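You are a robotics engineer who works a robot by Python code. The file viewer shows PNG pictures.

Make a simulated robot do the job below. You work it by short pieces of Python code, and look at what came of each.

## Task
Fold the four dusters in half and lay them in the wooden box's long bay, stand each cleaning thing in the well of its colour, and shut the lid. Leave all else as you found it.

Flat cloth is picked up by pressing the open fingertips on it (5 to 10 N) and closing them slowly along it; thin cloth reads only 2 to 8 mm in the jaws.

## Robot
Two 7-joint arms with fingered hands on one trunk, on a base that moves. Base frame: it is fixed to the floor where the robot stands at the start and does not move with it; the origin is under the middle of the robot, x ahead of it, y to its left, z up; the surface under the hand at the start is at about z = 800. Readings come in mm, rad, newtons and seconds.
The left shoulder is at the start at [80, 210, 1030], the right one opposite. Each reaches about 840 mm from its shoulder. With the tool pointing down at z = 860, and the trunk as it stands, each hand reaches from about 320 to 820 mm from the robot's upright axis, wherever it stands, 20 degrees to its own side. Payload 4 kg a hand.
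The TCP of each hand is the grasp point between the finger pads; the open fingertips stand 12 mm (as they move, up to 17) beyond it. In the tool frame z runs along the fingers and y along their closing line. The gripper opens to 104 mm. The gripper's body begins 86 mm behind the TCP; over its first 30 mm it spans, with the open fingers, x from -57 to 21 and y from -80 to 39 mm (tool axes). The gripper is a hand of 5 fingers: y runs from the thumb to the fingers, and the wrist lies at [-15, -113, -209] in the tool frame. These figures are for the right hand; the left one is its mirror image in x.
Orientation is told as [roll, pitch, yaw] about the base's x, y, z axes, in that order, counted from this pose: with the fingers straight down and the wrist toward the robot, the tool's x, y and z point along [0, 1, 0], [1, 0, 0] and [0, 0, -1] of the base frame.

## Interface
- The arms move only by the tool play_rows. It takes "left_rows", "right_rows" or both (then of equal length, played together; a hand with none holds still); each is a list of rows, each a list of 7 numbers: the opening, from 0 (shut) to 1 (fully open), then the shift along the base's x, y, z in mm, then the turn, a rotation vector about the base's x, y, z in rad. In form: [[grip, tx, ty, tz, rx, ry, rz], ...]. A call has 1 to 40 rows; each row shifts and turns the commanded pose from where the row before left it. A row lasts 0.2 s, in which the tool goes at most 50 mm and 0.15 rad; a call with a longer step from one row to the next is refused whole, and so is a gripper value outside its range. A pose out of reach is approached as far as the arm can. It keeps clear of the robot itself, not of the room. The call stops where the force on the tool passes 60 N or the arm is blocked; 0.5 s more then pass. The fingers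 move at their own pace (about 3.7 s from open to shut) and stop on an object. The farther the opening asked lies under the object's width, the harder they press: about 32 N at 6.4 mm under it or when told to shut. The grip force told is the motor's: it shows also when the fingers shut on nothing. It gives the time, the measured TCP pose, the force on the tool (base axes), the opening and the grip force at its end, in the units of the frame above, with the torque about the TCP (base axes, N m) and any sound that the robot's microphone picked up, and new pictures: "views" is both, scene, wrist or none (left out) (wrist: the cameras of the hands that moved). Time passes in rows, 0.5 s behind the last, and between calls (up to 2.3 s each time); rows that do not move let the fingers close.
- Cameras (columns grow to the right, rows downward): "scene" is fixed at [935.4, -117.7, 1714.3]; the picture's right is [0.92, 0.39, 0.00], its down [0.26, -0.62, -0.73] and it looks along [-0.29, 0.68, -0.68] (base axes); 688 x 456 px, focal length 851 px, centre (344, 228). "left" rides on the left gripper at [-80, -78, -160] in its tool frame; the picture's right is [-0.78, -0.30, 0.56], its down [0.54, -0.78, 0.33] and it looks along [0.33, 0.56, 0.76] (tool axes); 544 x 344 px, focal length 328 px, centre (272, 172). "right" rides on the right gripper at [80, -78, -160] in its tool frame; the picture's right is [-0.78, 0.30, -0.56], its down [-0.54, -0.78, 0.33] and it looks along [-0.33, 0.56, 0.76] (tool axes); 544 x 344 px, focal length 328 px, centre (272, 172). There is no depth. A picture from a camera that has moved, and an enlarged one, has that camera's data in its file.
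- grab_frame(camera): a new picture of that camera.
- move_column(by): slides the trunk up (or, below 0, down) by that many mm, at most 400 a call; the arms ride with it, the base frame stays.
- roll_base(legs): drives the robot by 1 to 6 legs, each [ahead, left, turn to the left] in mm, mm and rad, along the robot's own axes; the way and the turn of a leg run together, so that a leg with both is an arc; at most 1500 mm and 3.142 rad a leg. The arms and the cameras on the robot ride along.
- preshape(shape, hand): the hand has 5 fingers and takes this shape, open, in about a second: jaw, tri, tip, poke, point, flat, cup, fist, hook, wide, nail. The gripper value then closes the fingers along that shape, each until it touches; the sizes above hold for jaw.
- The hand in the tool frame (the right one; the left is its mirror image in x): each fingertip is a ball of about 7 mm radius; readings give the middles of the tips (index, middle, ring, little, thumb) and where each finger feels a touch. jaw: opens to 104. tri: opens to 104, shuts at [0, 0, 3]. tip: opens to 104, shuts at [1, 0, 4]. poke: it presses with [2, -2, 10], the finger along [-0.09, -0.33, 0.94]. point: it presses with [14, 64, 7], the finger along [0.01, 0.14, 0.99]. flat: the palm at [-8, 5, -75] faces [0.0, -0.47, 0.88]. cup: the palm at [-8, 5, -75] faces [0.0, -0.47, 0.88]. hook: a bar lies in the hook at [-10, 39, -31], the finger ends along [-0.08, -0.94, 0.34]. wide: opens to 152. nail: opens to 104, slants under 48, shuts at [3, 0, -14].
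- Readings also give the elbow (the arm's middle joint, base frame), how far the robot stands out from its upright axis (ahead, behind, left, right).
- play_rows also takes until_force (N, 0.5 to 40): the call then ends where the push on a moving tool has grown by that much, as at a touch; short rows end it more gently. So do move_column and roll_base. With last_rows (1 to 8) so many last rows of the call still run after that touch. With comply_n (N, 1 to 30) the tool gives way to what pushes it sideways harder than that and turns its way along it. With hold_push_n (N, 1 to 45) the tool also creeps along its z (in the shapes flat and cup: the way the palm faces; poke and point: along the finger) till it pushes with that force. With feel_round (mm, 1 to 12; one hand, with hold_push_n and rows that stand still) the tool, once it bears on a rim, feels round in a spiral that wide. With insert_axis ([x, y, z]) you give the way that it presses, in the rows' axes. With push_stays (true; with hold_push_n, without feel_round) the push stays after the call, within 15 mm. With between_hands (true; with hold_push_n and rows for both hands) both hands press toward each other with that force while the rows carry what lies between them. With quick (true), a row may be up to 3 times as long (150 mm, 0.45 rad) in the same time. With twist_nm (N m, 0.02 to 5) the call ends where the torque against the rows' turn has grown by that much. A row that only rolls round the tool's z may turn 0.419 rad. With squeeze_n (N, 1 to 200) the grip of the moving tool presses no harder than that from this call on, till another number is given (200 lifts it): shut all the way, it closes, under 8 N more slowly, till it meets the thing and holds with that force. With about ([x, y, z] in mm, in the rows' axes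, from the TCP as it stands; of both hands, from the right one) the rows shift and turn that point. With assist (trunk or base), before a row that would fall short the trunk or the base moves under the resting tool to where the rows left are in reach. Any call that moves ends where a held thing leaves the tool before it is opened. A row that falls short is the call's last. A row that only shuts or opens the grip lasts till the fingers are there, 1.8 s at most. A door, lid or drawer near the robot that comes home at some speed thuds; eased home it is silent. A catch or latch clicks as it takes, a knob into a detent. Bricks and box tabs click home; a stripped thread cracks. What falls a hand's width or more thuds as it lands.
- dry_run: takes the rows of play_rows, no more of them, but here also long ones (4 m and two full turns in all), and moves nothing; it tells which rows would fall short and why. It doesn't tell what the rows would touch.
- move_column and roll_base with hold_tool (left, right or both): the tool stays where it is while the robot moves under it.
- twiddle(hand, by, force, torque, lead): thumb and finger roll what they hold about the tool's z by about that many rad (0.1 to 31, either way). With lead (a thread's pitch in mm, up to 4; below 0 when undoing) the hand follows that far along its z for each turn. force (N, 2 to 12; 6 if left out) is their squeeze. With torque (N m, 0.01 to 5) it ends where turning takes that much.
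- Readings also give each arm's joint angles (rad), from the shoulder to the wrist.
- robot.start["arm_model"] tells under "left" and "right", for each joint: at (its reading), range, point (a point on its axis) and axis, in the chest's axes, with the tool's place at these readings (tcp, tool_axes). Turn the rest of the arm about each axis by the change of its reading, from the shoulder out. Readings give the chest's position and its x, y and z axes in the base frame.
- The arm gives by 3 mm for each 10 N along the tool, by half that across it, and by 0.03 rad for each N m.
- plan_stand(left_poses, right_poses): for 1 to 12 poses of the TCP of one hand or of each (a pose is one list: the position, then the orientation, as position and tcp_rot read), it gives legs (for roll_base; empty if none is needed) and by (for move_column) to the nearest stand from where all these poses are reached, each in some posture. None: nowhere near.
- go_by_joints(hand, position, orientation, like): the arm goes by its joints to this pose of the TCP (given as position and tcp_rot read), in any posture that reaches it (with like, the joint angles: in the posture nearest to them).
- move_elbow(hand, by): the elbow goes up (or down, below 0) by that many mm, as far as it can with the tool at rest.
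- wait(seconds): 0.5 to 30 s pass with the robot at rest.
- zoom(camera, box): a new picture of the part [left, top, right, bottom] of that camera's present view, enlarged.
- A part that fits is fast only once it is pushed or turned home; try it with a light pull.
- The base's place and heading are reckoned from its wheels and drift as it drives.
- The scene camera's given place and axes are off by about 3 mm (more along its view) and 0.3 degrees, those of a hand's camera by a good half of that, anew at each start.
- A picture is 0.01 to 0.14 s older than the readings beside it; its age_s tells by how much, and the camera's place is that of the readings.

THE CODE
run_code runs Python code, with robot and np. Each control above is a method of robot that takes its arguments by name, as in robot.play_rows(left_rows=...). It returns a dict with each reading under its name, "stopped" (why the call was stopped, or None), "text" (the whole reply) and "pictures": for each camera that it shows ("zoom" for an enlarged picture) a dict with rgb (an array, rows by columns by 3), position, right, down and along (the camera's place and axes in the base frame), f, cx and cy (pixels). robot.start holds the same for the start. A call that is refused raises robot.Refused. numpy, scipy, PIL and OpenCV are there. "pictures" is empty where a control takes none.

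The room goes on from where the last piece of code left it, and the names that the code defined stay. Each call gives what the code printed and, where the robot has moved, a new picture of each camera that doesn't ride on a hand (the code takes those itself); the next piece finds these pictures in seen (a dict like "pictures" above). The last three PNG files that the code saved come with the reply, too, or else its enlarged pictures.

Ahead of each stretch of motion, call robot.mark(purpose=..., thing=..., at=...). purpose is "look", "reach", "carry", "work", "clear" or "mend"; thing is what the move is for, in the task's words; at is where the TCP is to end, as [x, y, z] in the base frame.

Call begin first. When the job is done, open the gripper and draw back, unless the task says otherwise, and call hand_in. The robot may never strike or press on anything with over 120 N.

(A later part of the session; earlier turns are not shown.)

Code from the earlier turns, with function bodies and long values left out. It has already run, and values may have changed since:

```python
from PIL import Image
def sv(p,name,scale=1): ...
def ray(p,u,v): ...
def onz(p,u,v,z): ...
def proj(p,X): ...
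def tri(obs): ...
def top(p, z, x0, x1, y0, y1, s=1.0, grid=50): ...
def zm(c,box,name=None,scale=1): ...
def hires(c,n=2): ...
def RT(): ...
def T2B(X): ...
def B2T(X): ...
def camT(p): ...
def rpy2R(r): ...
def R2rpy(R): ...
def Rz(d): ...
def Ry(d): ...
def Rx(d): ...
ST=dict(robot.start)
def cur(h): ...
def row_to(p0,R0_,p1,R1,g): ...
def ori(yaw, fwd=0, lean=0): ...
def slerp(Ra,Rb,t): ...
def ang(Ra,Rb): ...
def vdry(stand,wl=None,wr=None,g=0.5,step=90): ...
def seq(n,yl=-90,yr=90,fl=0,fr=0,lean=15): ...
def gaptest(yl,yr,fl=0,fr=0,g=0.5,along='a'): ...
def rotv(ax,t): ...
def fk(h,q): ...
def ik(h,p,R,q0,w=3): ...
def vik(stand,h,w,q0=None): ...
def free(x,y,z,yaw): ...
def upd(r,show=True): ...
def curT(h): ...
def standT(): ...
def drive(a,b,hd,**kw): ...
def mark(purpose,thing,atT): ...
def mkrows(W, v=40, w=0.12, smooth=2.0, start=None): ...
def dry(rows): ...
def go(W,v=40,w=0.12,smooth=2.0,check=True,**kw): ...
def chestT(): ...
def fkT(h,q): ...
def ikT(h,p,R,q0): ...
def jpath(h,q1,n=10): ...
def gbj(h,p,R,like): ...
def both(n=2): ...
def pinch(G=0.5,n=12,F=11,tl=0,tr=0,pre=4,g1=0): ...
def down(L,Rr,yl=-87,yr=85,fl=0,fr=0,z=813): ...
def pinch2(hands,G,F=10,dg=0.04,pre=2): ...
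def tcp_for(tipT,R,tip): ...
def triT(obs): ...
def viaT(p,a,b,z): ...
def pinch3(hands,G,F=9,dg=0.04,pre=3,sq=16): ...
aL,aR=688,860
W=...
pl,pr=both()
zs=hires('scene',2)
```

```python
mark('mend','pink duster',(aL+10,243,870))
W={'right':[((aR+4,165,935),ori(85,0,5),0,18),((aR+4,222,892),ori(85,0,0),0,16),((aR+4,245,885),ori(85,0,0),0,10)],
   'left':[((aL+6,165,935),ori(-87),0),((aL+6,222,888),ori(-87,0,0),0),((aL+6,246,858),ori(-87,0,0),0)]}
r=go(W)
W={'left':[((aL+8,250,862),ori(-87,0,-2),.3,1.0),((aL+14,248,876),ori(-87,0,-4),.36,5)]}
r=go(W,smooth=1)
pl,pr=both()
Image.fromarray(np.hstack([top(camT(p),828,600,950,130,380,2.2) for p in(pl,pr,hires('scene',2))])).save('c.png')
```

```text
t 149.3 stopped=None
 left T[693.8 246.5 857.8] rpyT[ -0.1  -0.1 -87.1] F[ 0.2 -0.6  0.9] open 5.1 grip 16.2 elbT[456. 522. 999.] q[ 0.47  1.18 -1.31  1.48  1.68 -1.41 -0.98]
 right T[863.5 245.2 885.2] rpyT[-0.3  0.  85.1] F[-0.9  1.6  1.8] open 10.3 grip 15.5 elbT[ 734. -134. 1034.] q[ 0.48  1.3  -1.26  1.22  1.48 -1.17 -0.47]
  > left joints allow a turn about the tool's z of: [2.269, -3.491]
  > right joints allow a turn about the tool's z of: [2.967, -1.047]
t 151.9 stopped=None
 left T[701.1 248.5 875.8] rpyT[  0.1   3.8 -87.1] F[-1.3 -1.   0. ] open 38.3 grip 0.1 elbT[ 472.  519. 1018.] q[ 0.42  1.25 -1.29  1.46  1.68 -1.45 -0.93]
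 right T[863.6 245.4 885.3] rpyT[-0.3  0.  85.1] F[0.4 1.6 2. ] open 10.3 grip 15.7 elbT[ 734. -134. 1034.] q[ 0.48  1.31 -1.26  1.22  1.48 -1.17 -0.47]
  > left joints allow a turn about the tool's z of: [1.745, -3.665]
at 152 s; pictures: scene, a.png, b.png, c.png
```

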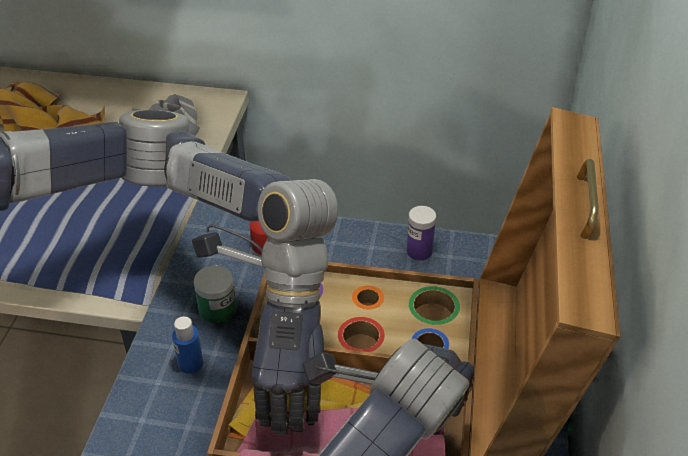

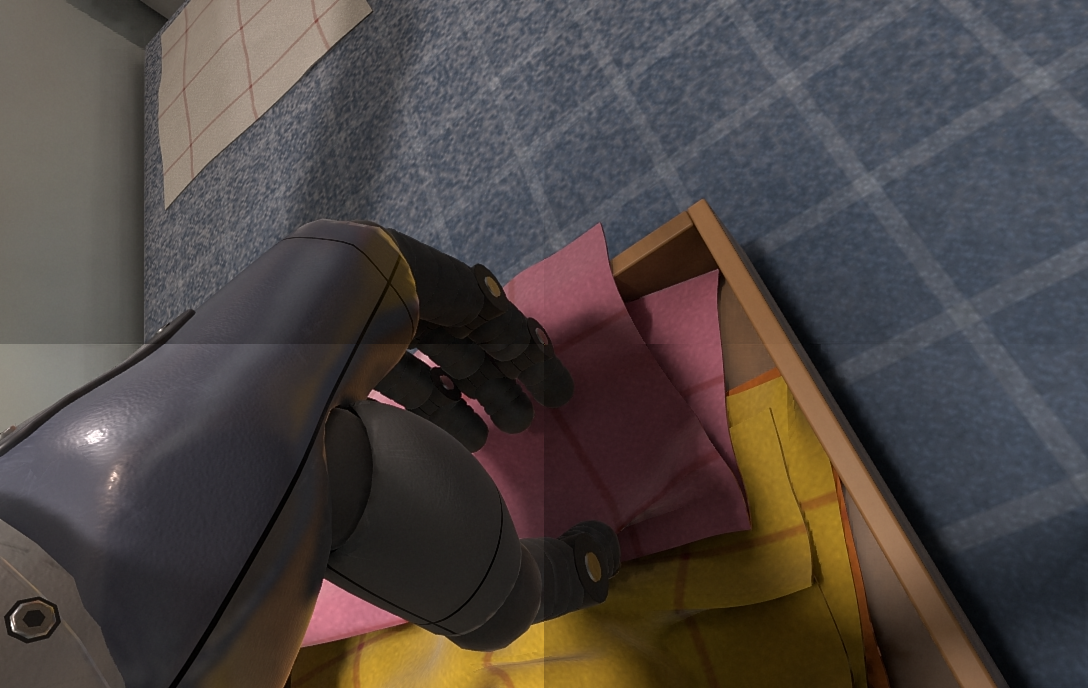

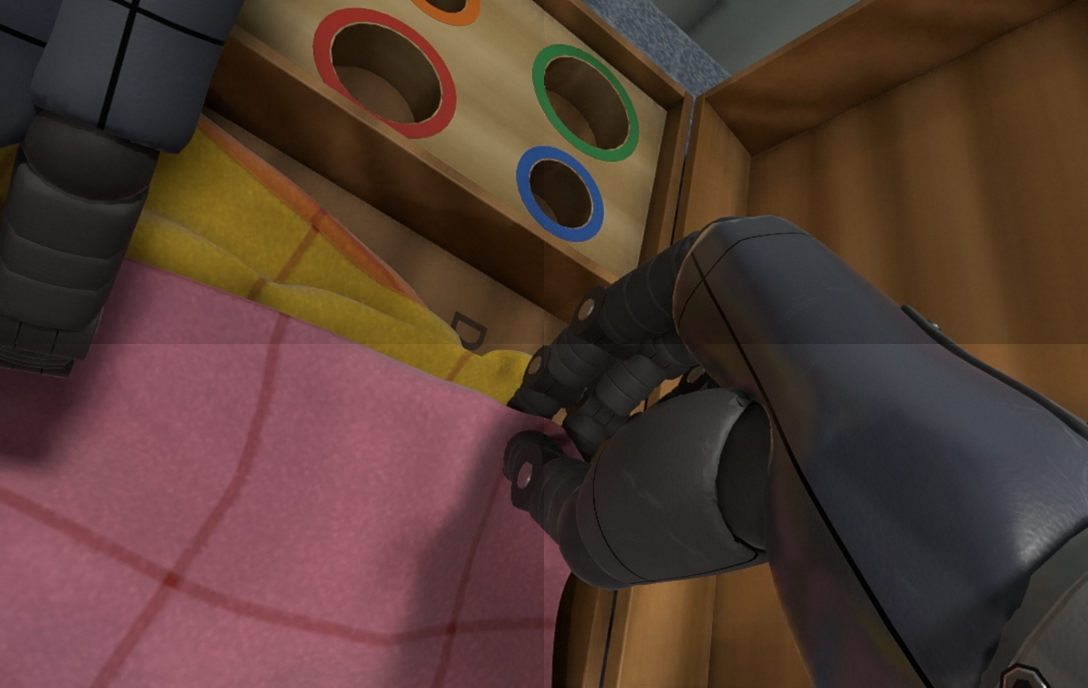

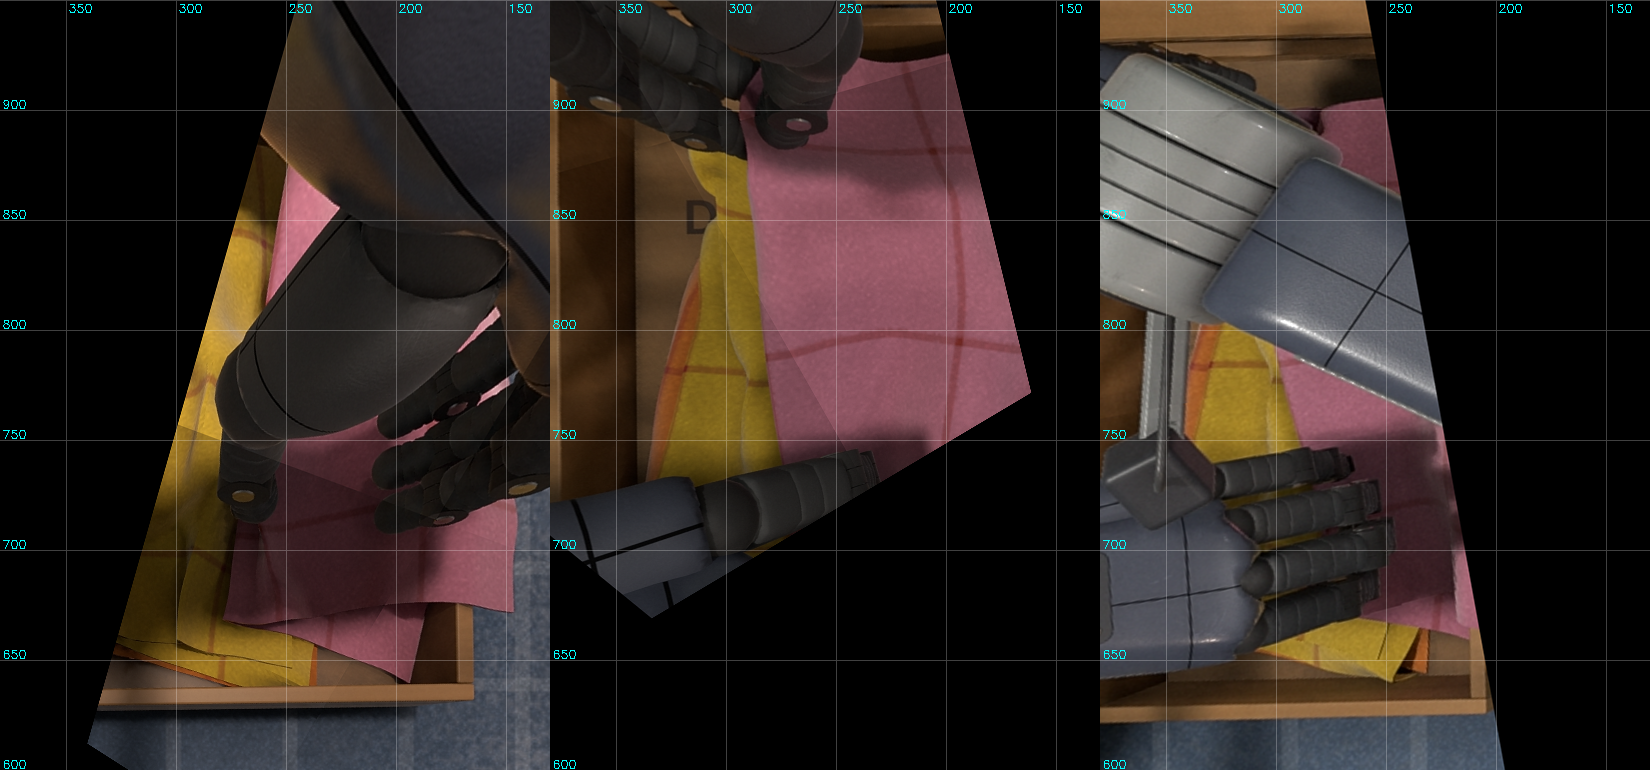

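```python
Rl=ori(-87,0,-5)
mark('mend','pink duster',(702,275,829))
r=go({'left':[((703,262,848),Rl,.40,10),((703,262,829.5),Rl,.40,6)]},smooth=1)
pl=hires('left',2);sv(pl,'c.png')
d=T2B([0,1,0])*11/5
rows=[[float(g),float(d[0]),float(d[1]),0,0,0,0] for g in np.linspace(.36,.19,5)]
r=upd(robot.play_rows(left_rows=rows,squeeze_n=12))
print(ST['left_fingertips'])
pl=hires('left',3);sv(pl,'a.png',0.8)
Image.fromarray(top(camT(pl),820,620,780,170,340,5)).save('b.png')
```

```text
t 153.9 stopped=None
 left T[703.3 262.2 829.5] rpyT[  0.1   5.1 -86.8] F[-0.2  0.4  0.5] open 41.8 grip 0.0 elbT[ 461.  518. 1000.] q[ 0.44  1.18 -1.36  1.42  1.61 -1.4  -1.01]
 right T[863.6 245.4 885.3] rpyT[-0.3  0.  85.1] F[0.2 1.4 1.9] open 10.3 grip 15.0 elbT[ 734. -134. 1034.] q[ 0.48  1.3  -1.26  1.22  1.48 -1.17 -0.47]
  > left joints allow a turn about the tool's z of: [1.571, -2.269]
t 155.8 stopped=None
 left T[702.6 272.3 829.3] rpyT[  0.1   5.1 -86.8] F[-0.2  0.  -0.4] open 18.9 grip 0.0 elbT[ 457.  521. 1000.] q[ 0.47  1.18 -1.35  1.42  1.62 -1.41 -1.03]
 right T[863.6 245.4 885.3] rpyT[-0.3  0.  85.1] F[0.2 1.5 2.1] open 10.3 grip 15.3 elbT[ 734. -134. 1034.] q[ 0.48  1.3  -1.26  1.22  1.48 -1.17 -0.47]
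  > left joints allow a turn about the tool's z of: [1.745, -2.269]
[[-5.2, 16.6, 3.6], [10.3, 17.3, 3.5], [27.6, 17.4, 0.1], [42.8, 20.2, -11.5], [-0.6, -16.0, 3.2]]
at 156 s; pictures: scene, c.png, a.png, b.png
```

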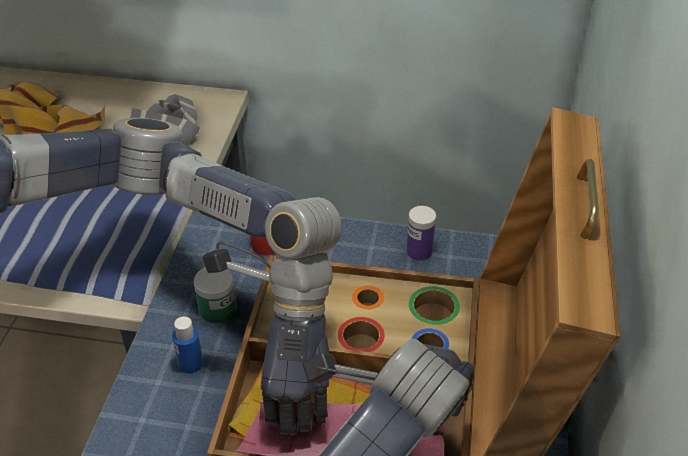

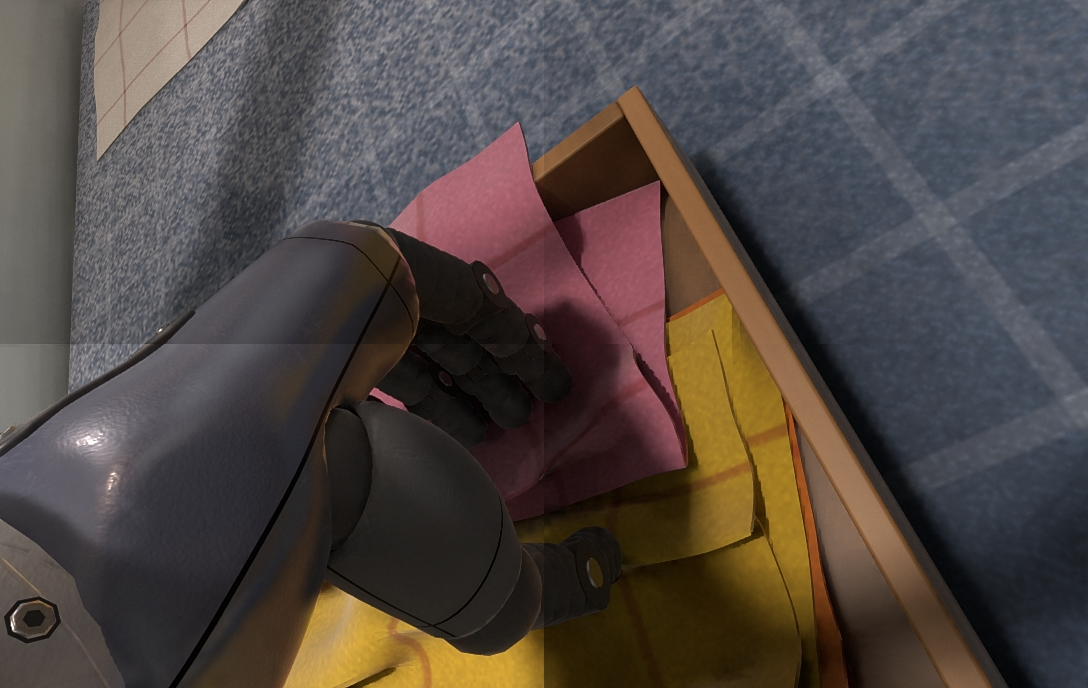

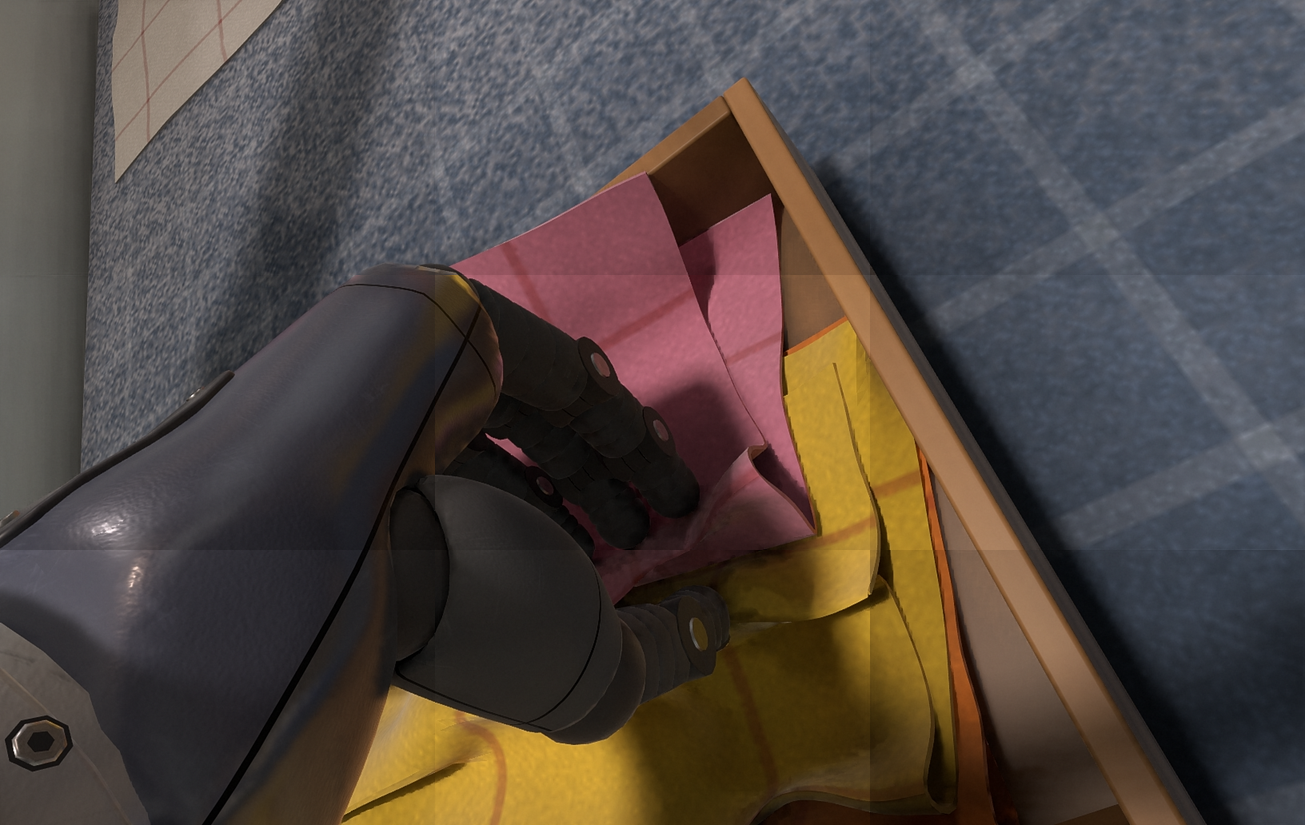

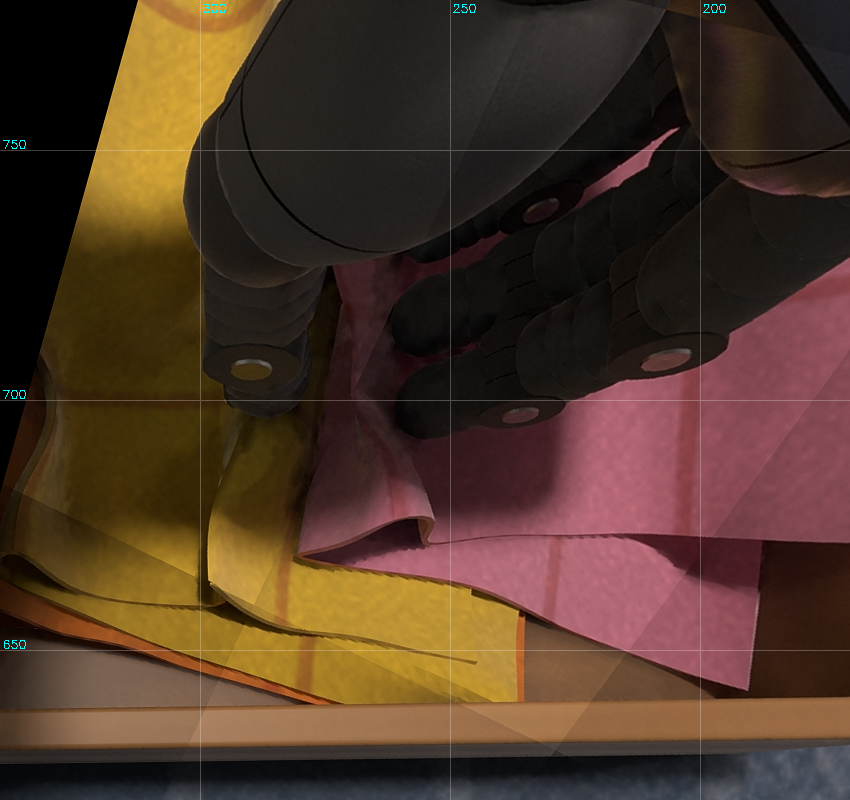

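```python
d=T2B([0,-0.5,0])
rows=[[float(g),float(d[0]),float(d[1]),0,0,0,0] for g in np.linspace(.14,0,4)]+[[0,0,0,0,0,0,0]]*4
r=upd(robot.play_rows(left_rows=rows,squeeze_n=14))
print(ST['left_fingertips'])
r=go({'left':[((700,268,858),Rl,0,7)]},smooth=1)
print(ST['left_fingertips'])
pl=hires('left',3);sv(pl,'a.png',0.8)
```

```text
t 158.5 stopped=None
 left T[702.9 270.4 829.2] rpyT[  0.1   5.1 -86.8] F[-0.4 -0.   0.3] open 7.5 grip 13.9 elbT[458. 521. 999.] q[ 0.46  1.18 -1.35  1.42  1.61 -1.41 -1.03]
 right T[863.6 245.4 885.3] rpyT[-0.3  0.  85.1] F[0.4 1.6 1.9] open 10.3 grip 16.1 elbT[ 734. -134. 1034.] q[ 0.48  1.3  -1.26  1.22  1.48 -1.17 -0.47]
  > left_mean force: [-0.46, -0.08, 0.14]
  > right_mean force: [-0.13, 1.57, 1.91]
  > left joints allow a turn about the tool's z of: [1.745, -2.269]
[[-5.9, 9.7, 3.0], [11.0, 10.2, 3.4], [28.0, 7.2, -0.1], [42.1, 9.1, -12.2], [-1.1, -2.7, 0.3]]
t 160.0 stopped=None
 left T[700.1 267.9 858.3] rpyT[  0.1   5.1 -86.8] F[ 0.2 -0.3 -0.1] open 6.6 grip 14.1 elbT[ 462.  524. 1014.] q[ 0.46  1.23 -1.32  1.45  1.66 -1.44 -0.98]
 right T[863.7 245.3 885.2] rpyT[-0.3  0.  85.1] F[0.2 1.5 1.9] open 10.3 grip 16.0 elbT[ 734. -134. 1034.] q[ 0.48  1.3  -1.26  1.22  1.48 -1.17 -0.47]
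  > left joints allow a turn about the tool's z of: [2.094, -3.84]
[[-5.9, 9.7, 3.0], [11.0, 10.2, 3.4], [27.0, 6.4, 0.1], [42.2, 8.4, -11.6], [-0.5, -2.6, 0.0]]
at 160 s; pictures: scene, a.png
```

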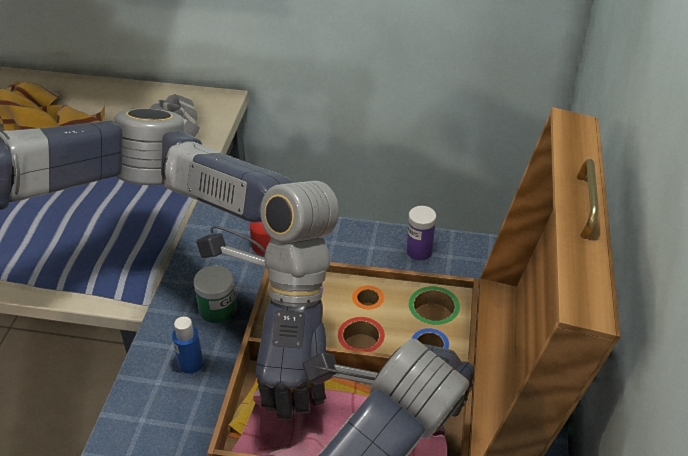

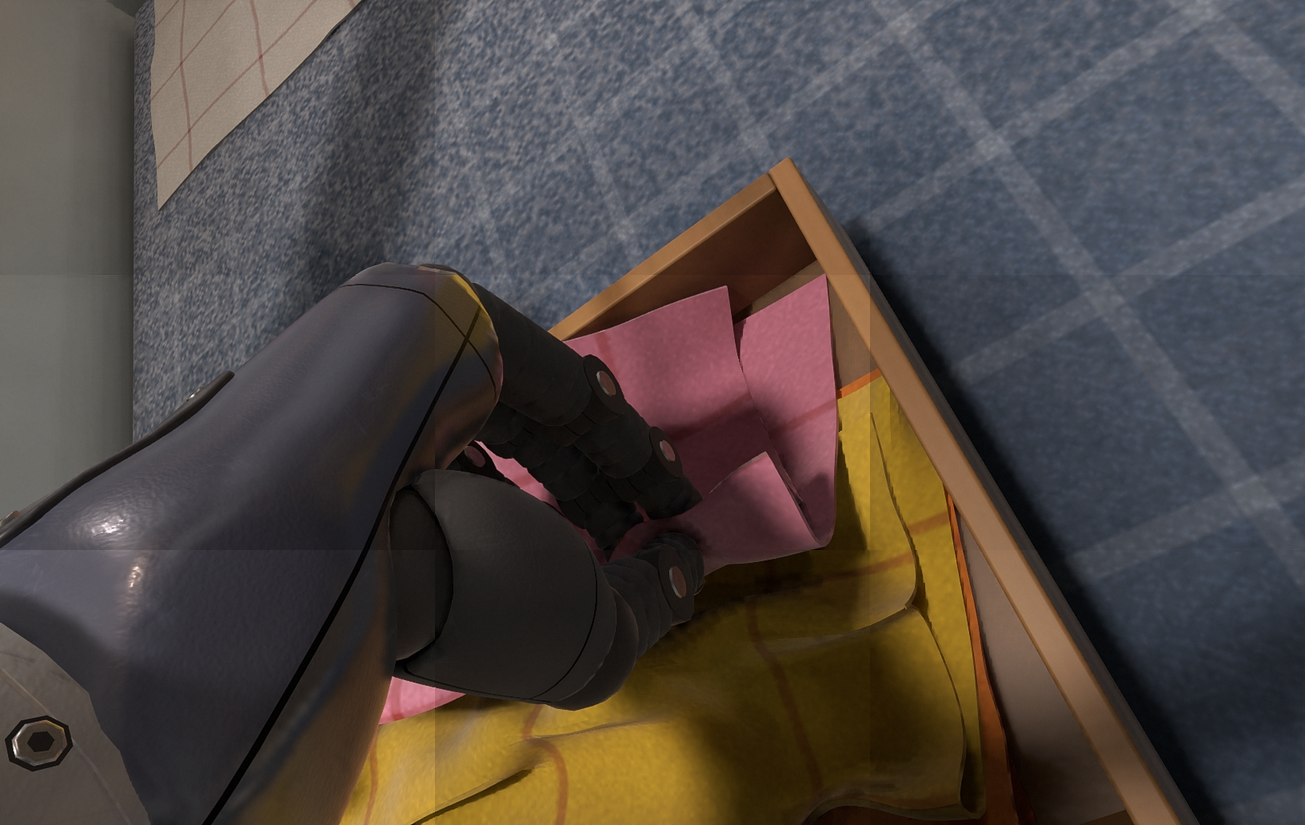

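```python
aL,aR=686,859
mark('carry','pink duster',(aR,236,846))
W={'right':[((862,245,930),ori(85),0,16),((aR,262,985),ori(85,0,-4),0,22),((aR,385,985),ori(85,0,-10),0,26),((aR,345,915),ori(85,0,-10),0,20),((aR,300,862),ori(85,0,-10),0,16),((aR,262,848),ori(85,0,-10),0,12),((aR,237,844),ori(85,0,-10),0,10)],
   'left':[((692,250,925),ori(-87,0,-3),0),((aL,262,985),ori(-87,0,-4),0),((aL,385,985),ori(-87,0,-6),0),((aL,345,915),ori(-87,0,-6),0),((aL,300,860),ori(-87,0,-6),0),((aL,262,845),ori(-87,0,-6),0),((aL,234,840),ori(-87,0,-6),0)]}
rows=mkrows(W);print(len(rows['left_rows']))
r=go(W)
print(ST['left_fingertips'],ST['right_fingertips'])
pl,pr=both()
Image.fromarray(np.hstack([top(camT(p),818,600,960,150,400,2) for p in(pl,pr,hires('scene',2))])).save('c.png')
```

```text
29
t 166.1 stopped=None
 left T[686.6 233.9 840.6] rpyT[  0.5   6.2 -87.4] F[-0.6  1.3 -0.6] open 6.6 grip 13.8 elbT[467. 512. 998.] q[ 0.42  1.17 -1.34  1.52  1.56 -1.41 -0.89]
 right T[859.2 237.2 844.4] rpyT[ 1.2 -9.9 84.7] F[-0.1  1.7 -0.3] open 10.3 grip 15.6 elbT[ 703. -163.  979.] q[ 0.6   1.11 -1.25  1.28  1.49 -1.03 -0.62]
  > left joints allow a turn about the tool's z of: [2.269, -2.094]
  > right joints allow a turn about the tool's z of: [3.491, -1.396]
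[[-5.9, 9.7, 3.0], [11.0, 10.2, 3.4], [27.0, 6.4, 0.1], [42.2, 8.4, -11.6], [-0.5, -2.6, 0.0]] [[6.0, 12.9, 3.1], [-10.4, 8.3, 2.5], [-27.2, 8.4, -0.6], [-43.0, 10.6, -11.5], [1.8, 1.0, -1.0]]
at 166 s; pictures: scene, a.png, b.png, c.png
```

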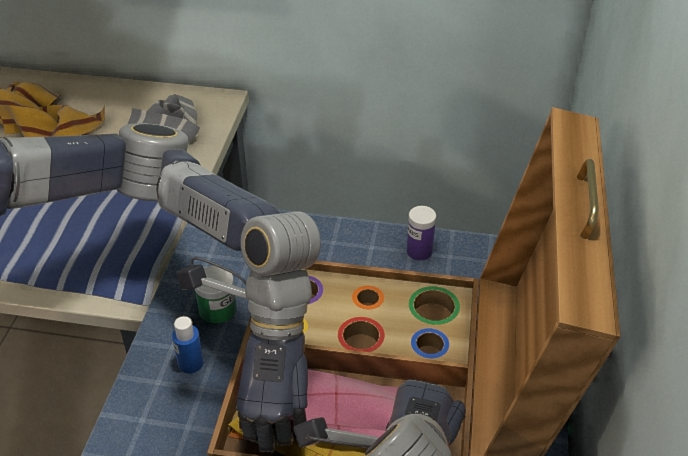

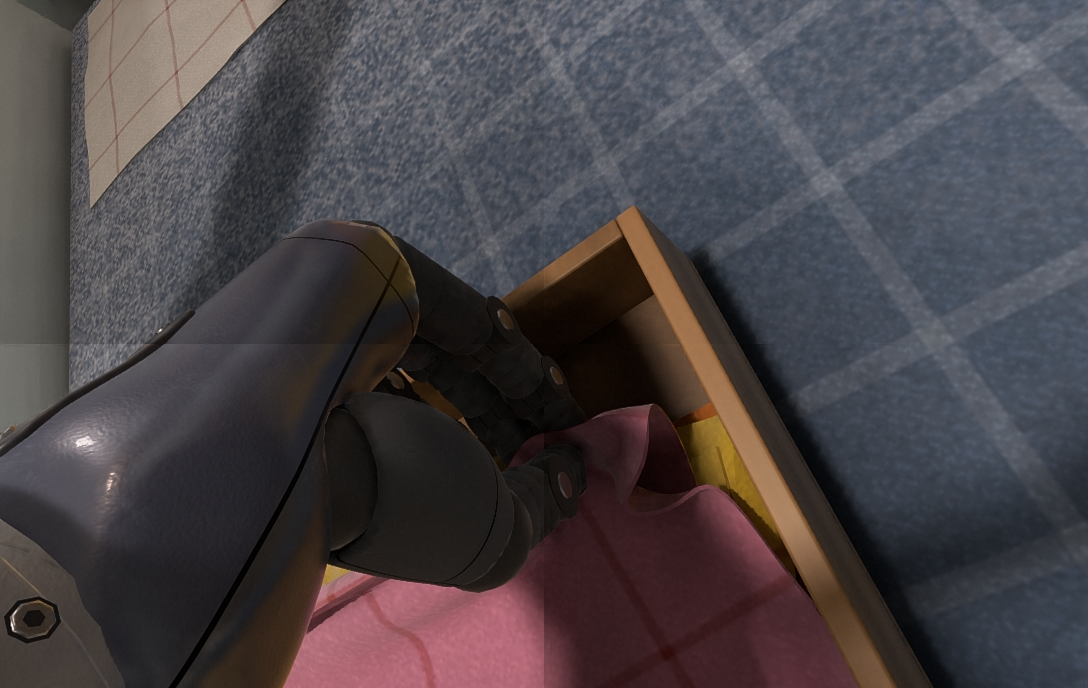

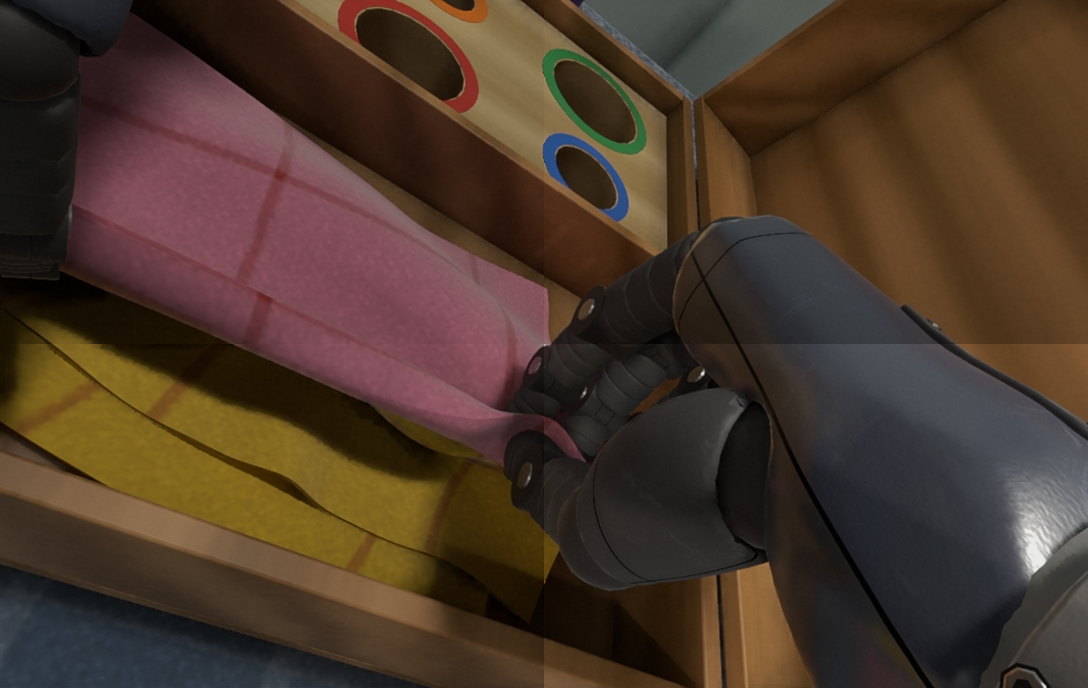

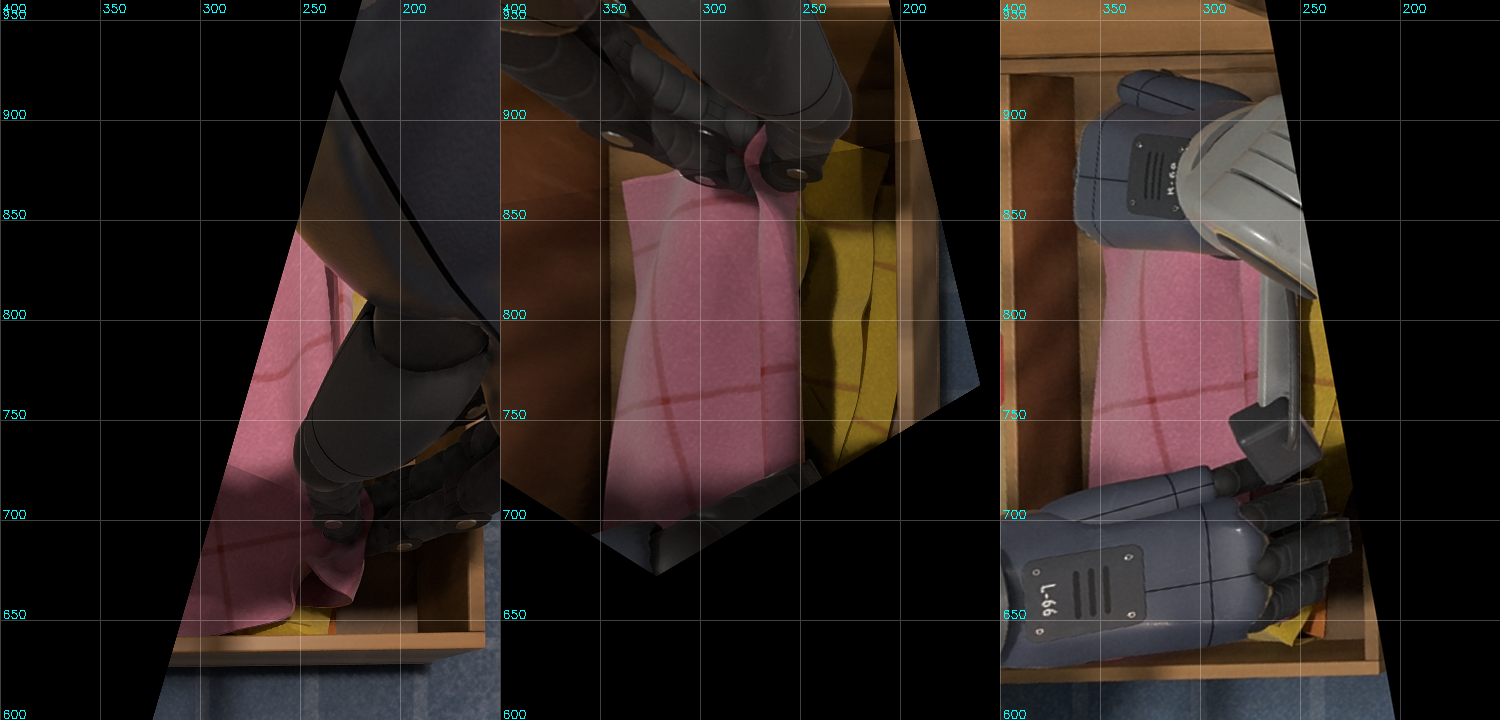

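```python
mark('clear','pink duster',(845,215,945))
W={'right':[((aR,242,850),ori(85,0,-10),.28,1.3),((aR,228,876),ori(85,0,-8),.33,8),((845,200,945),ori(85,0,10),.56,25)],
   'left':[((aL+3,242,848),ori(-87,0,-4),.25),((aL+3,232,876),ori(-87,0,-3),.33),((675,235,945),ori(-87),.56)]}
r=go(W,smooth=1.5)
pl,pr=both()
Image.fromarray(np.hstack([top(camT(p),820,600,960,150,400,2) for p in(pl,pr,hires('scene',2))])).save('c.png')
```

```text
t 170.0 stopped=None
 left T[675.  235.  945.5] rpyT[  0.1  -0.2 -86.9] F[-1.5 -0.1 -1.4] open 56.5 grip 0.1 elbT[ 470.  526. 1035.] q[ 0.45  1.31 -1.16  1.58  1.78 -1.52 -0.8 ]
 right T[845.2 199.6 945.3] rpyT[-1.2 10.  85.1] F[-1.   2.   0.8] open 55.9 grip 0.1 elbT[ 742. -146. 1087.] q[ 0.52  1.48 -1.25  1.3   1.54 -1.4  -0.35]
  > left joints allow a turn about the tool's z of: [2.269, -3.491]
  > right joints allow a turn about the tool's z of: [1.92, -1.222]
at 170 s; pictures: scene, a.png, b.png, c.png
```

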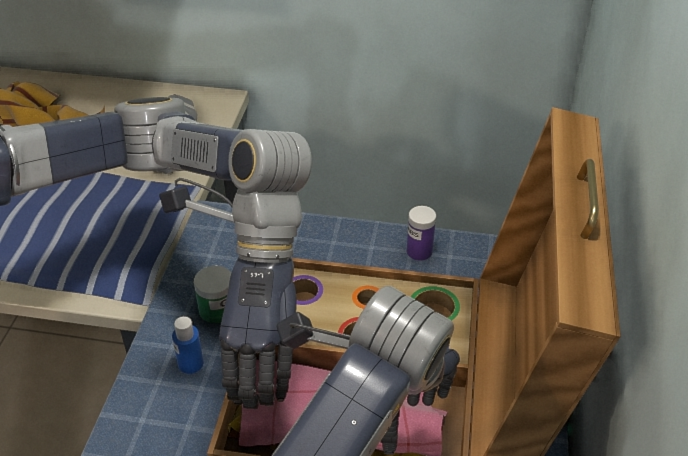

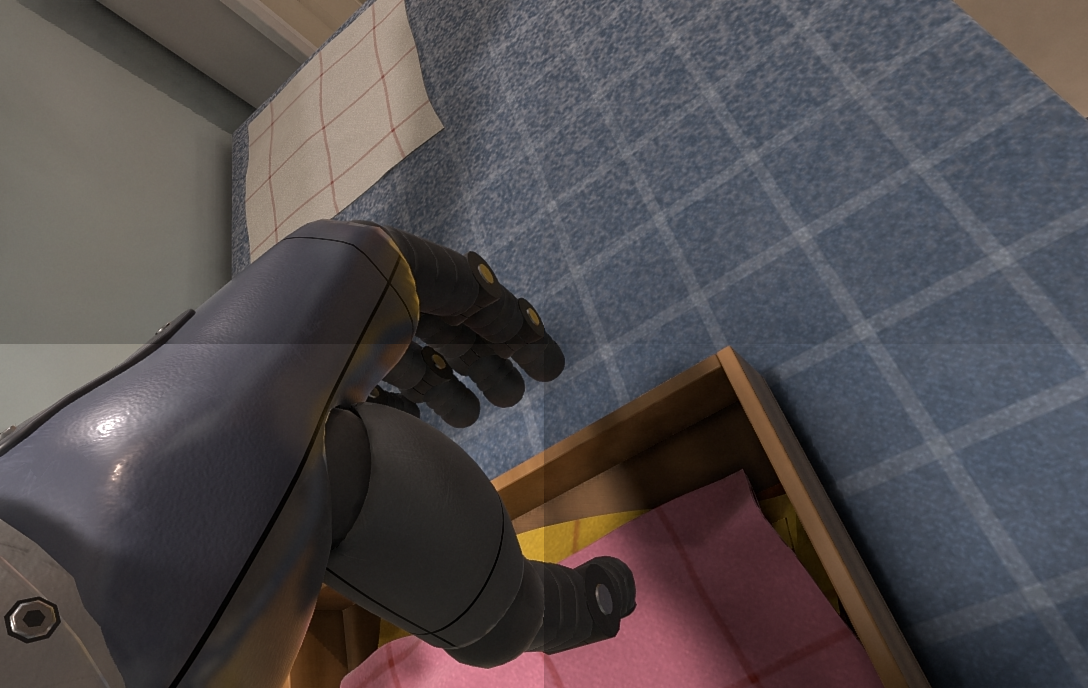

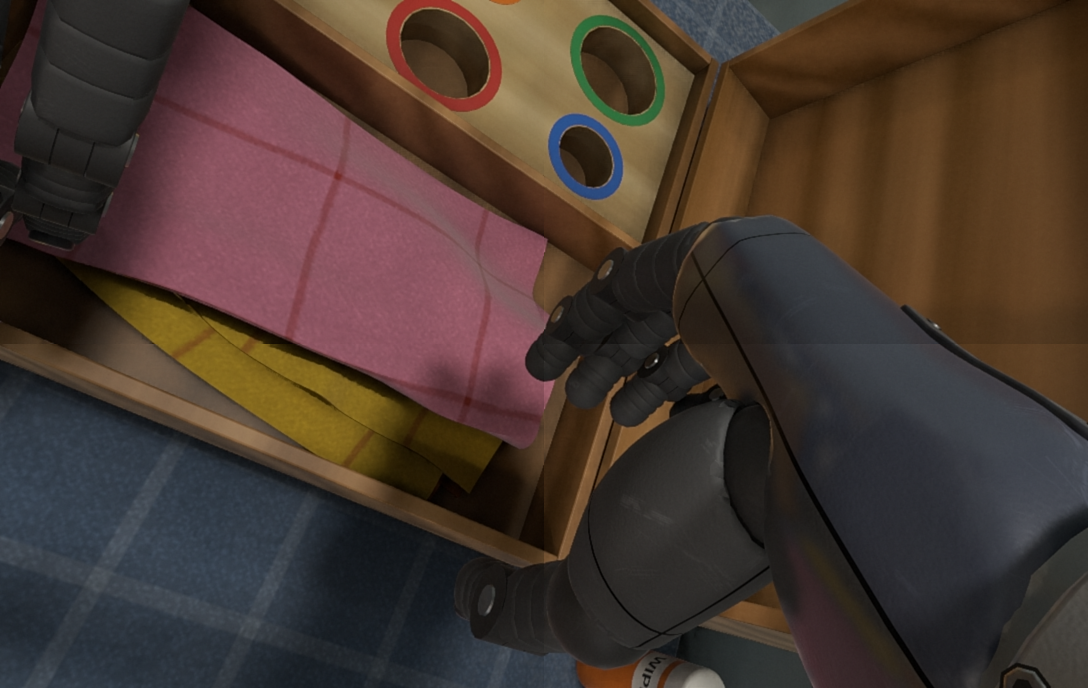

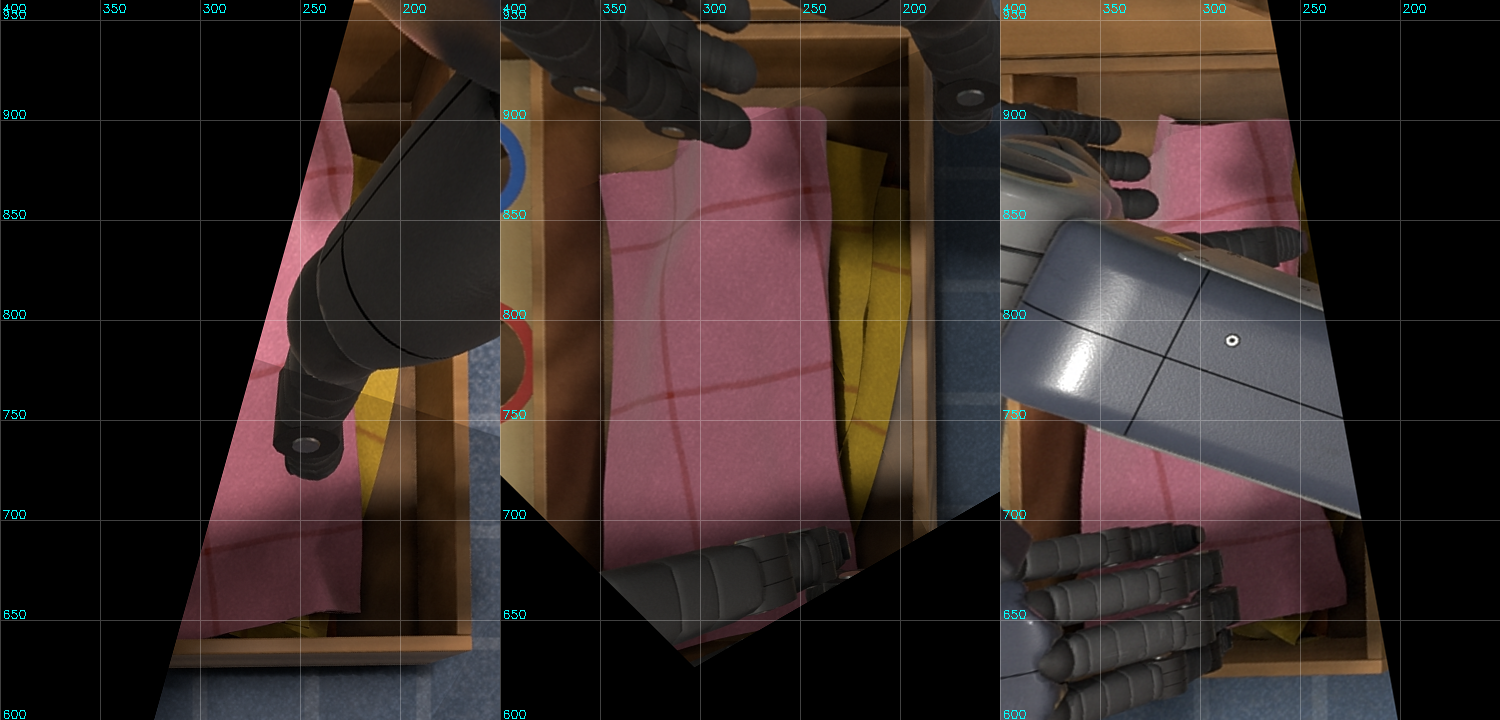

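```python
mark('reach','cream duster',(980,-270,812))
drive(330,-80,10)
zs=hires('scene',4)
Image.fromarray(top(camT(zs),820,600,960,180,400,3)).save('c.png')
zm('scene',[380,350,490,456],'a.png',1.5);zm('scene',[210,350,330,456],'b.png',1.5)
```

```text
t 172.0 stopped=None
 left T[ 7.337e+02 -6.000e-01  9.450e+02] rpyT[  0.1  -0.2 -98.9] F[-2.1 -0.  -0.4] open 56.5 grip 0.1 elbT[ 594.  328. 1035.] q[ 0.44  1.31 -1.16  1.58  1.78 -1.52 -0.8 ]
 right T[893.  -70.4 945. ] rpyT[-1.2 10.  73.1] F[-0.8  4.  -0.4] open 56.1 grip 0.0 elbT[ 719. -388. 1086.] q[ 0.52  1.48 -1.25  1.3   1.54 -1.4  -0.35]
stand [329.5 -80.   10.6] chest [341.4, -1.3, 1118.6]
at 172 s; pictures: scene, c.png, a.png, b.png
```

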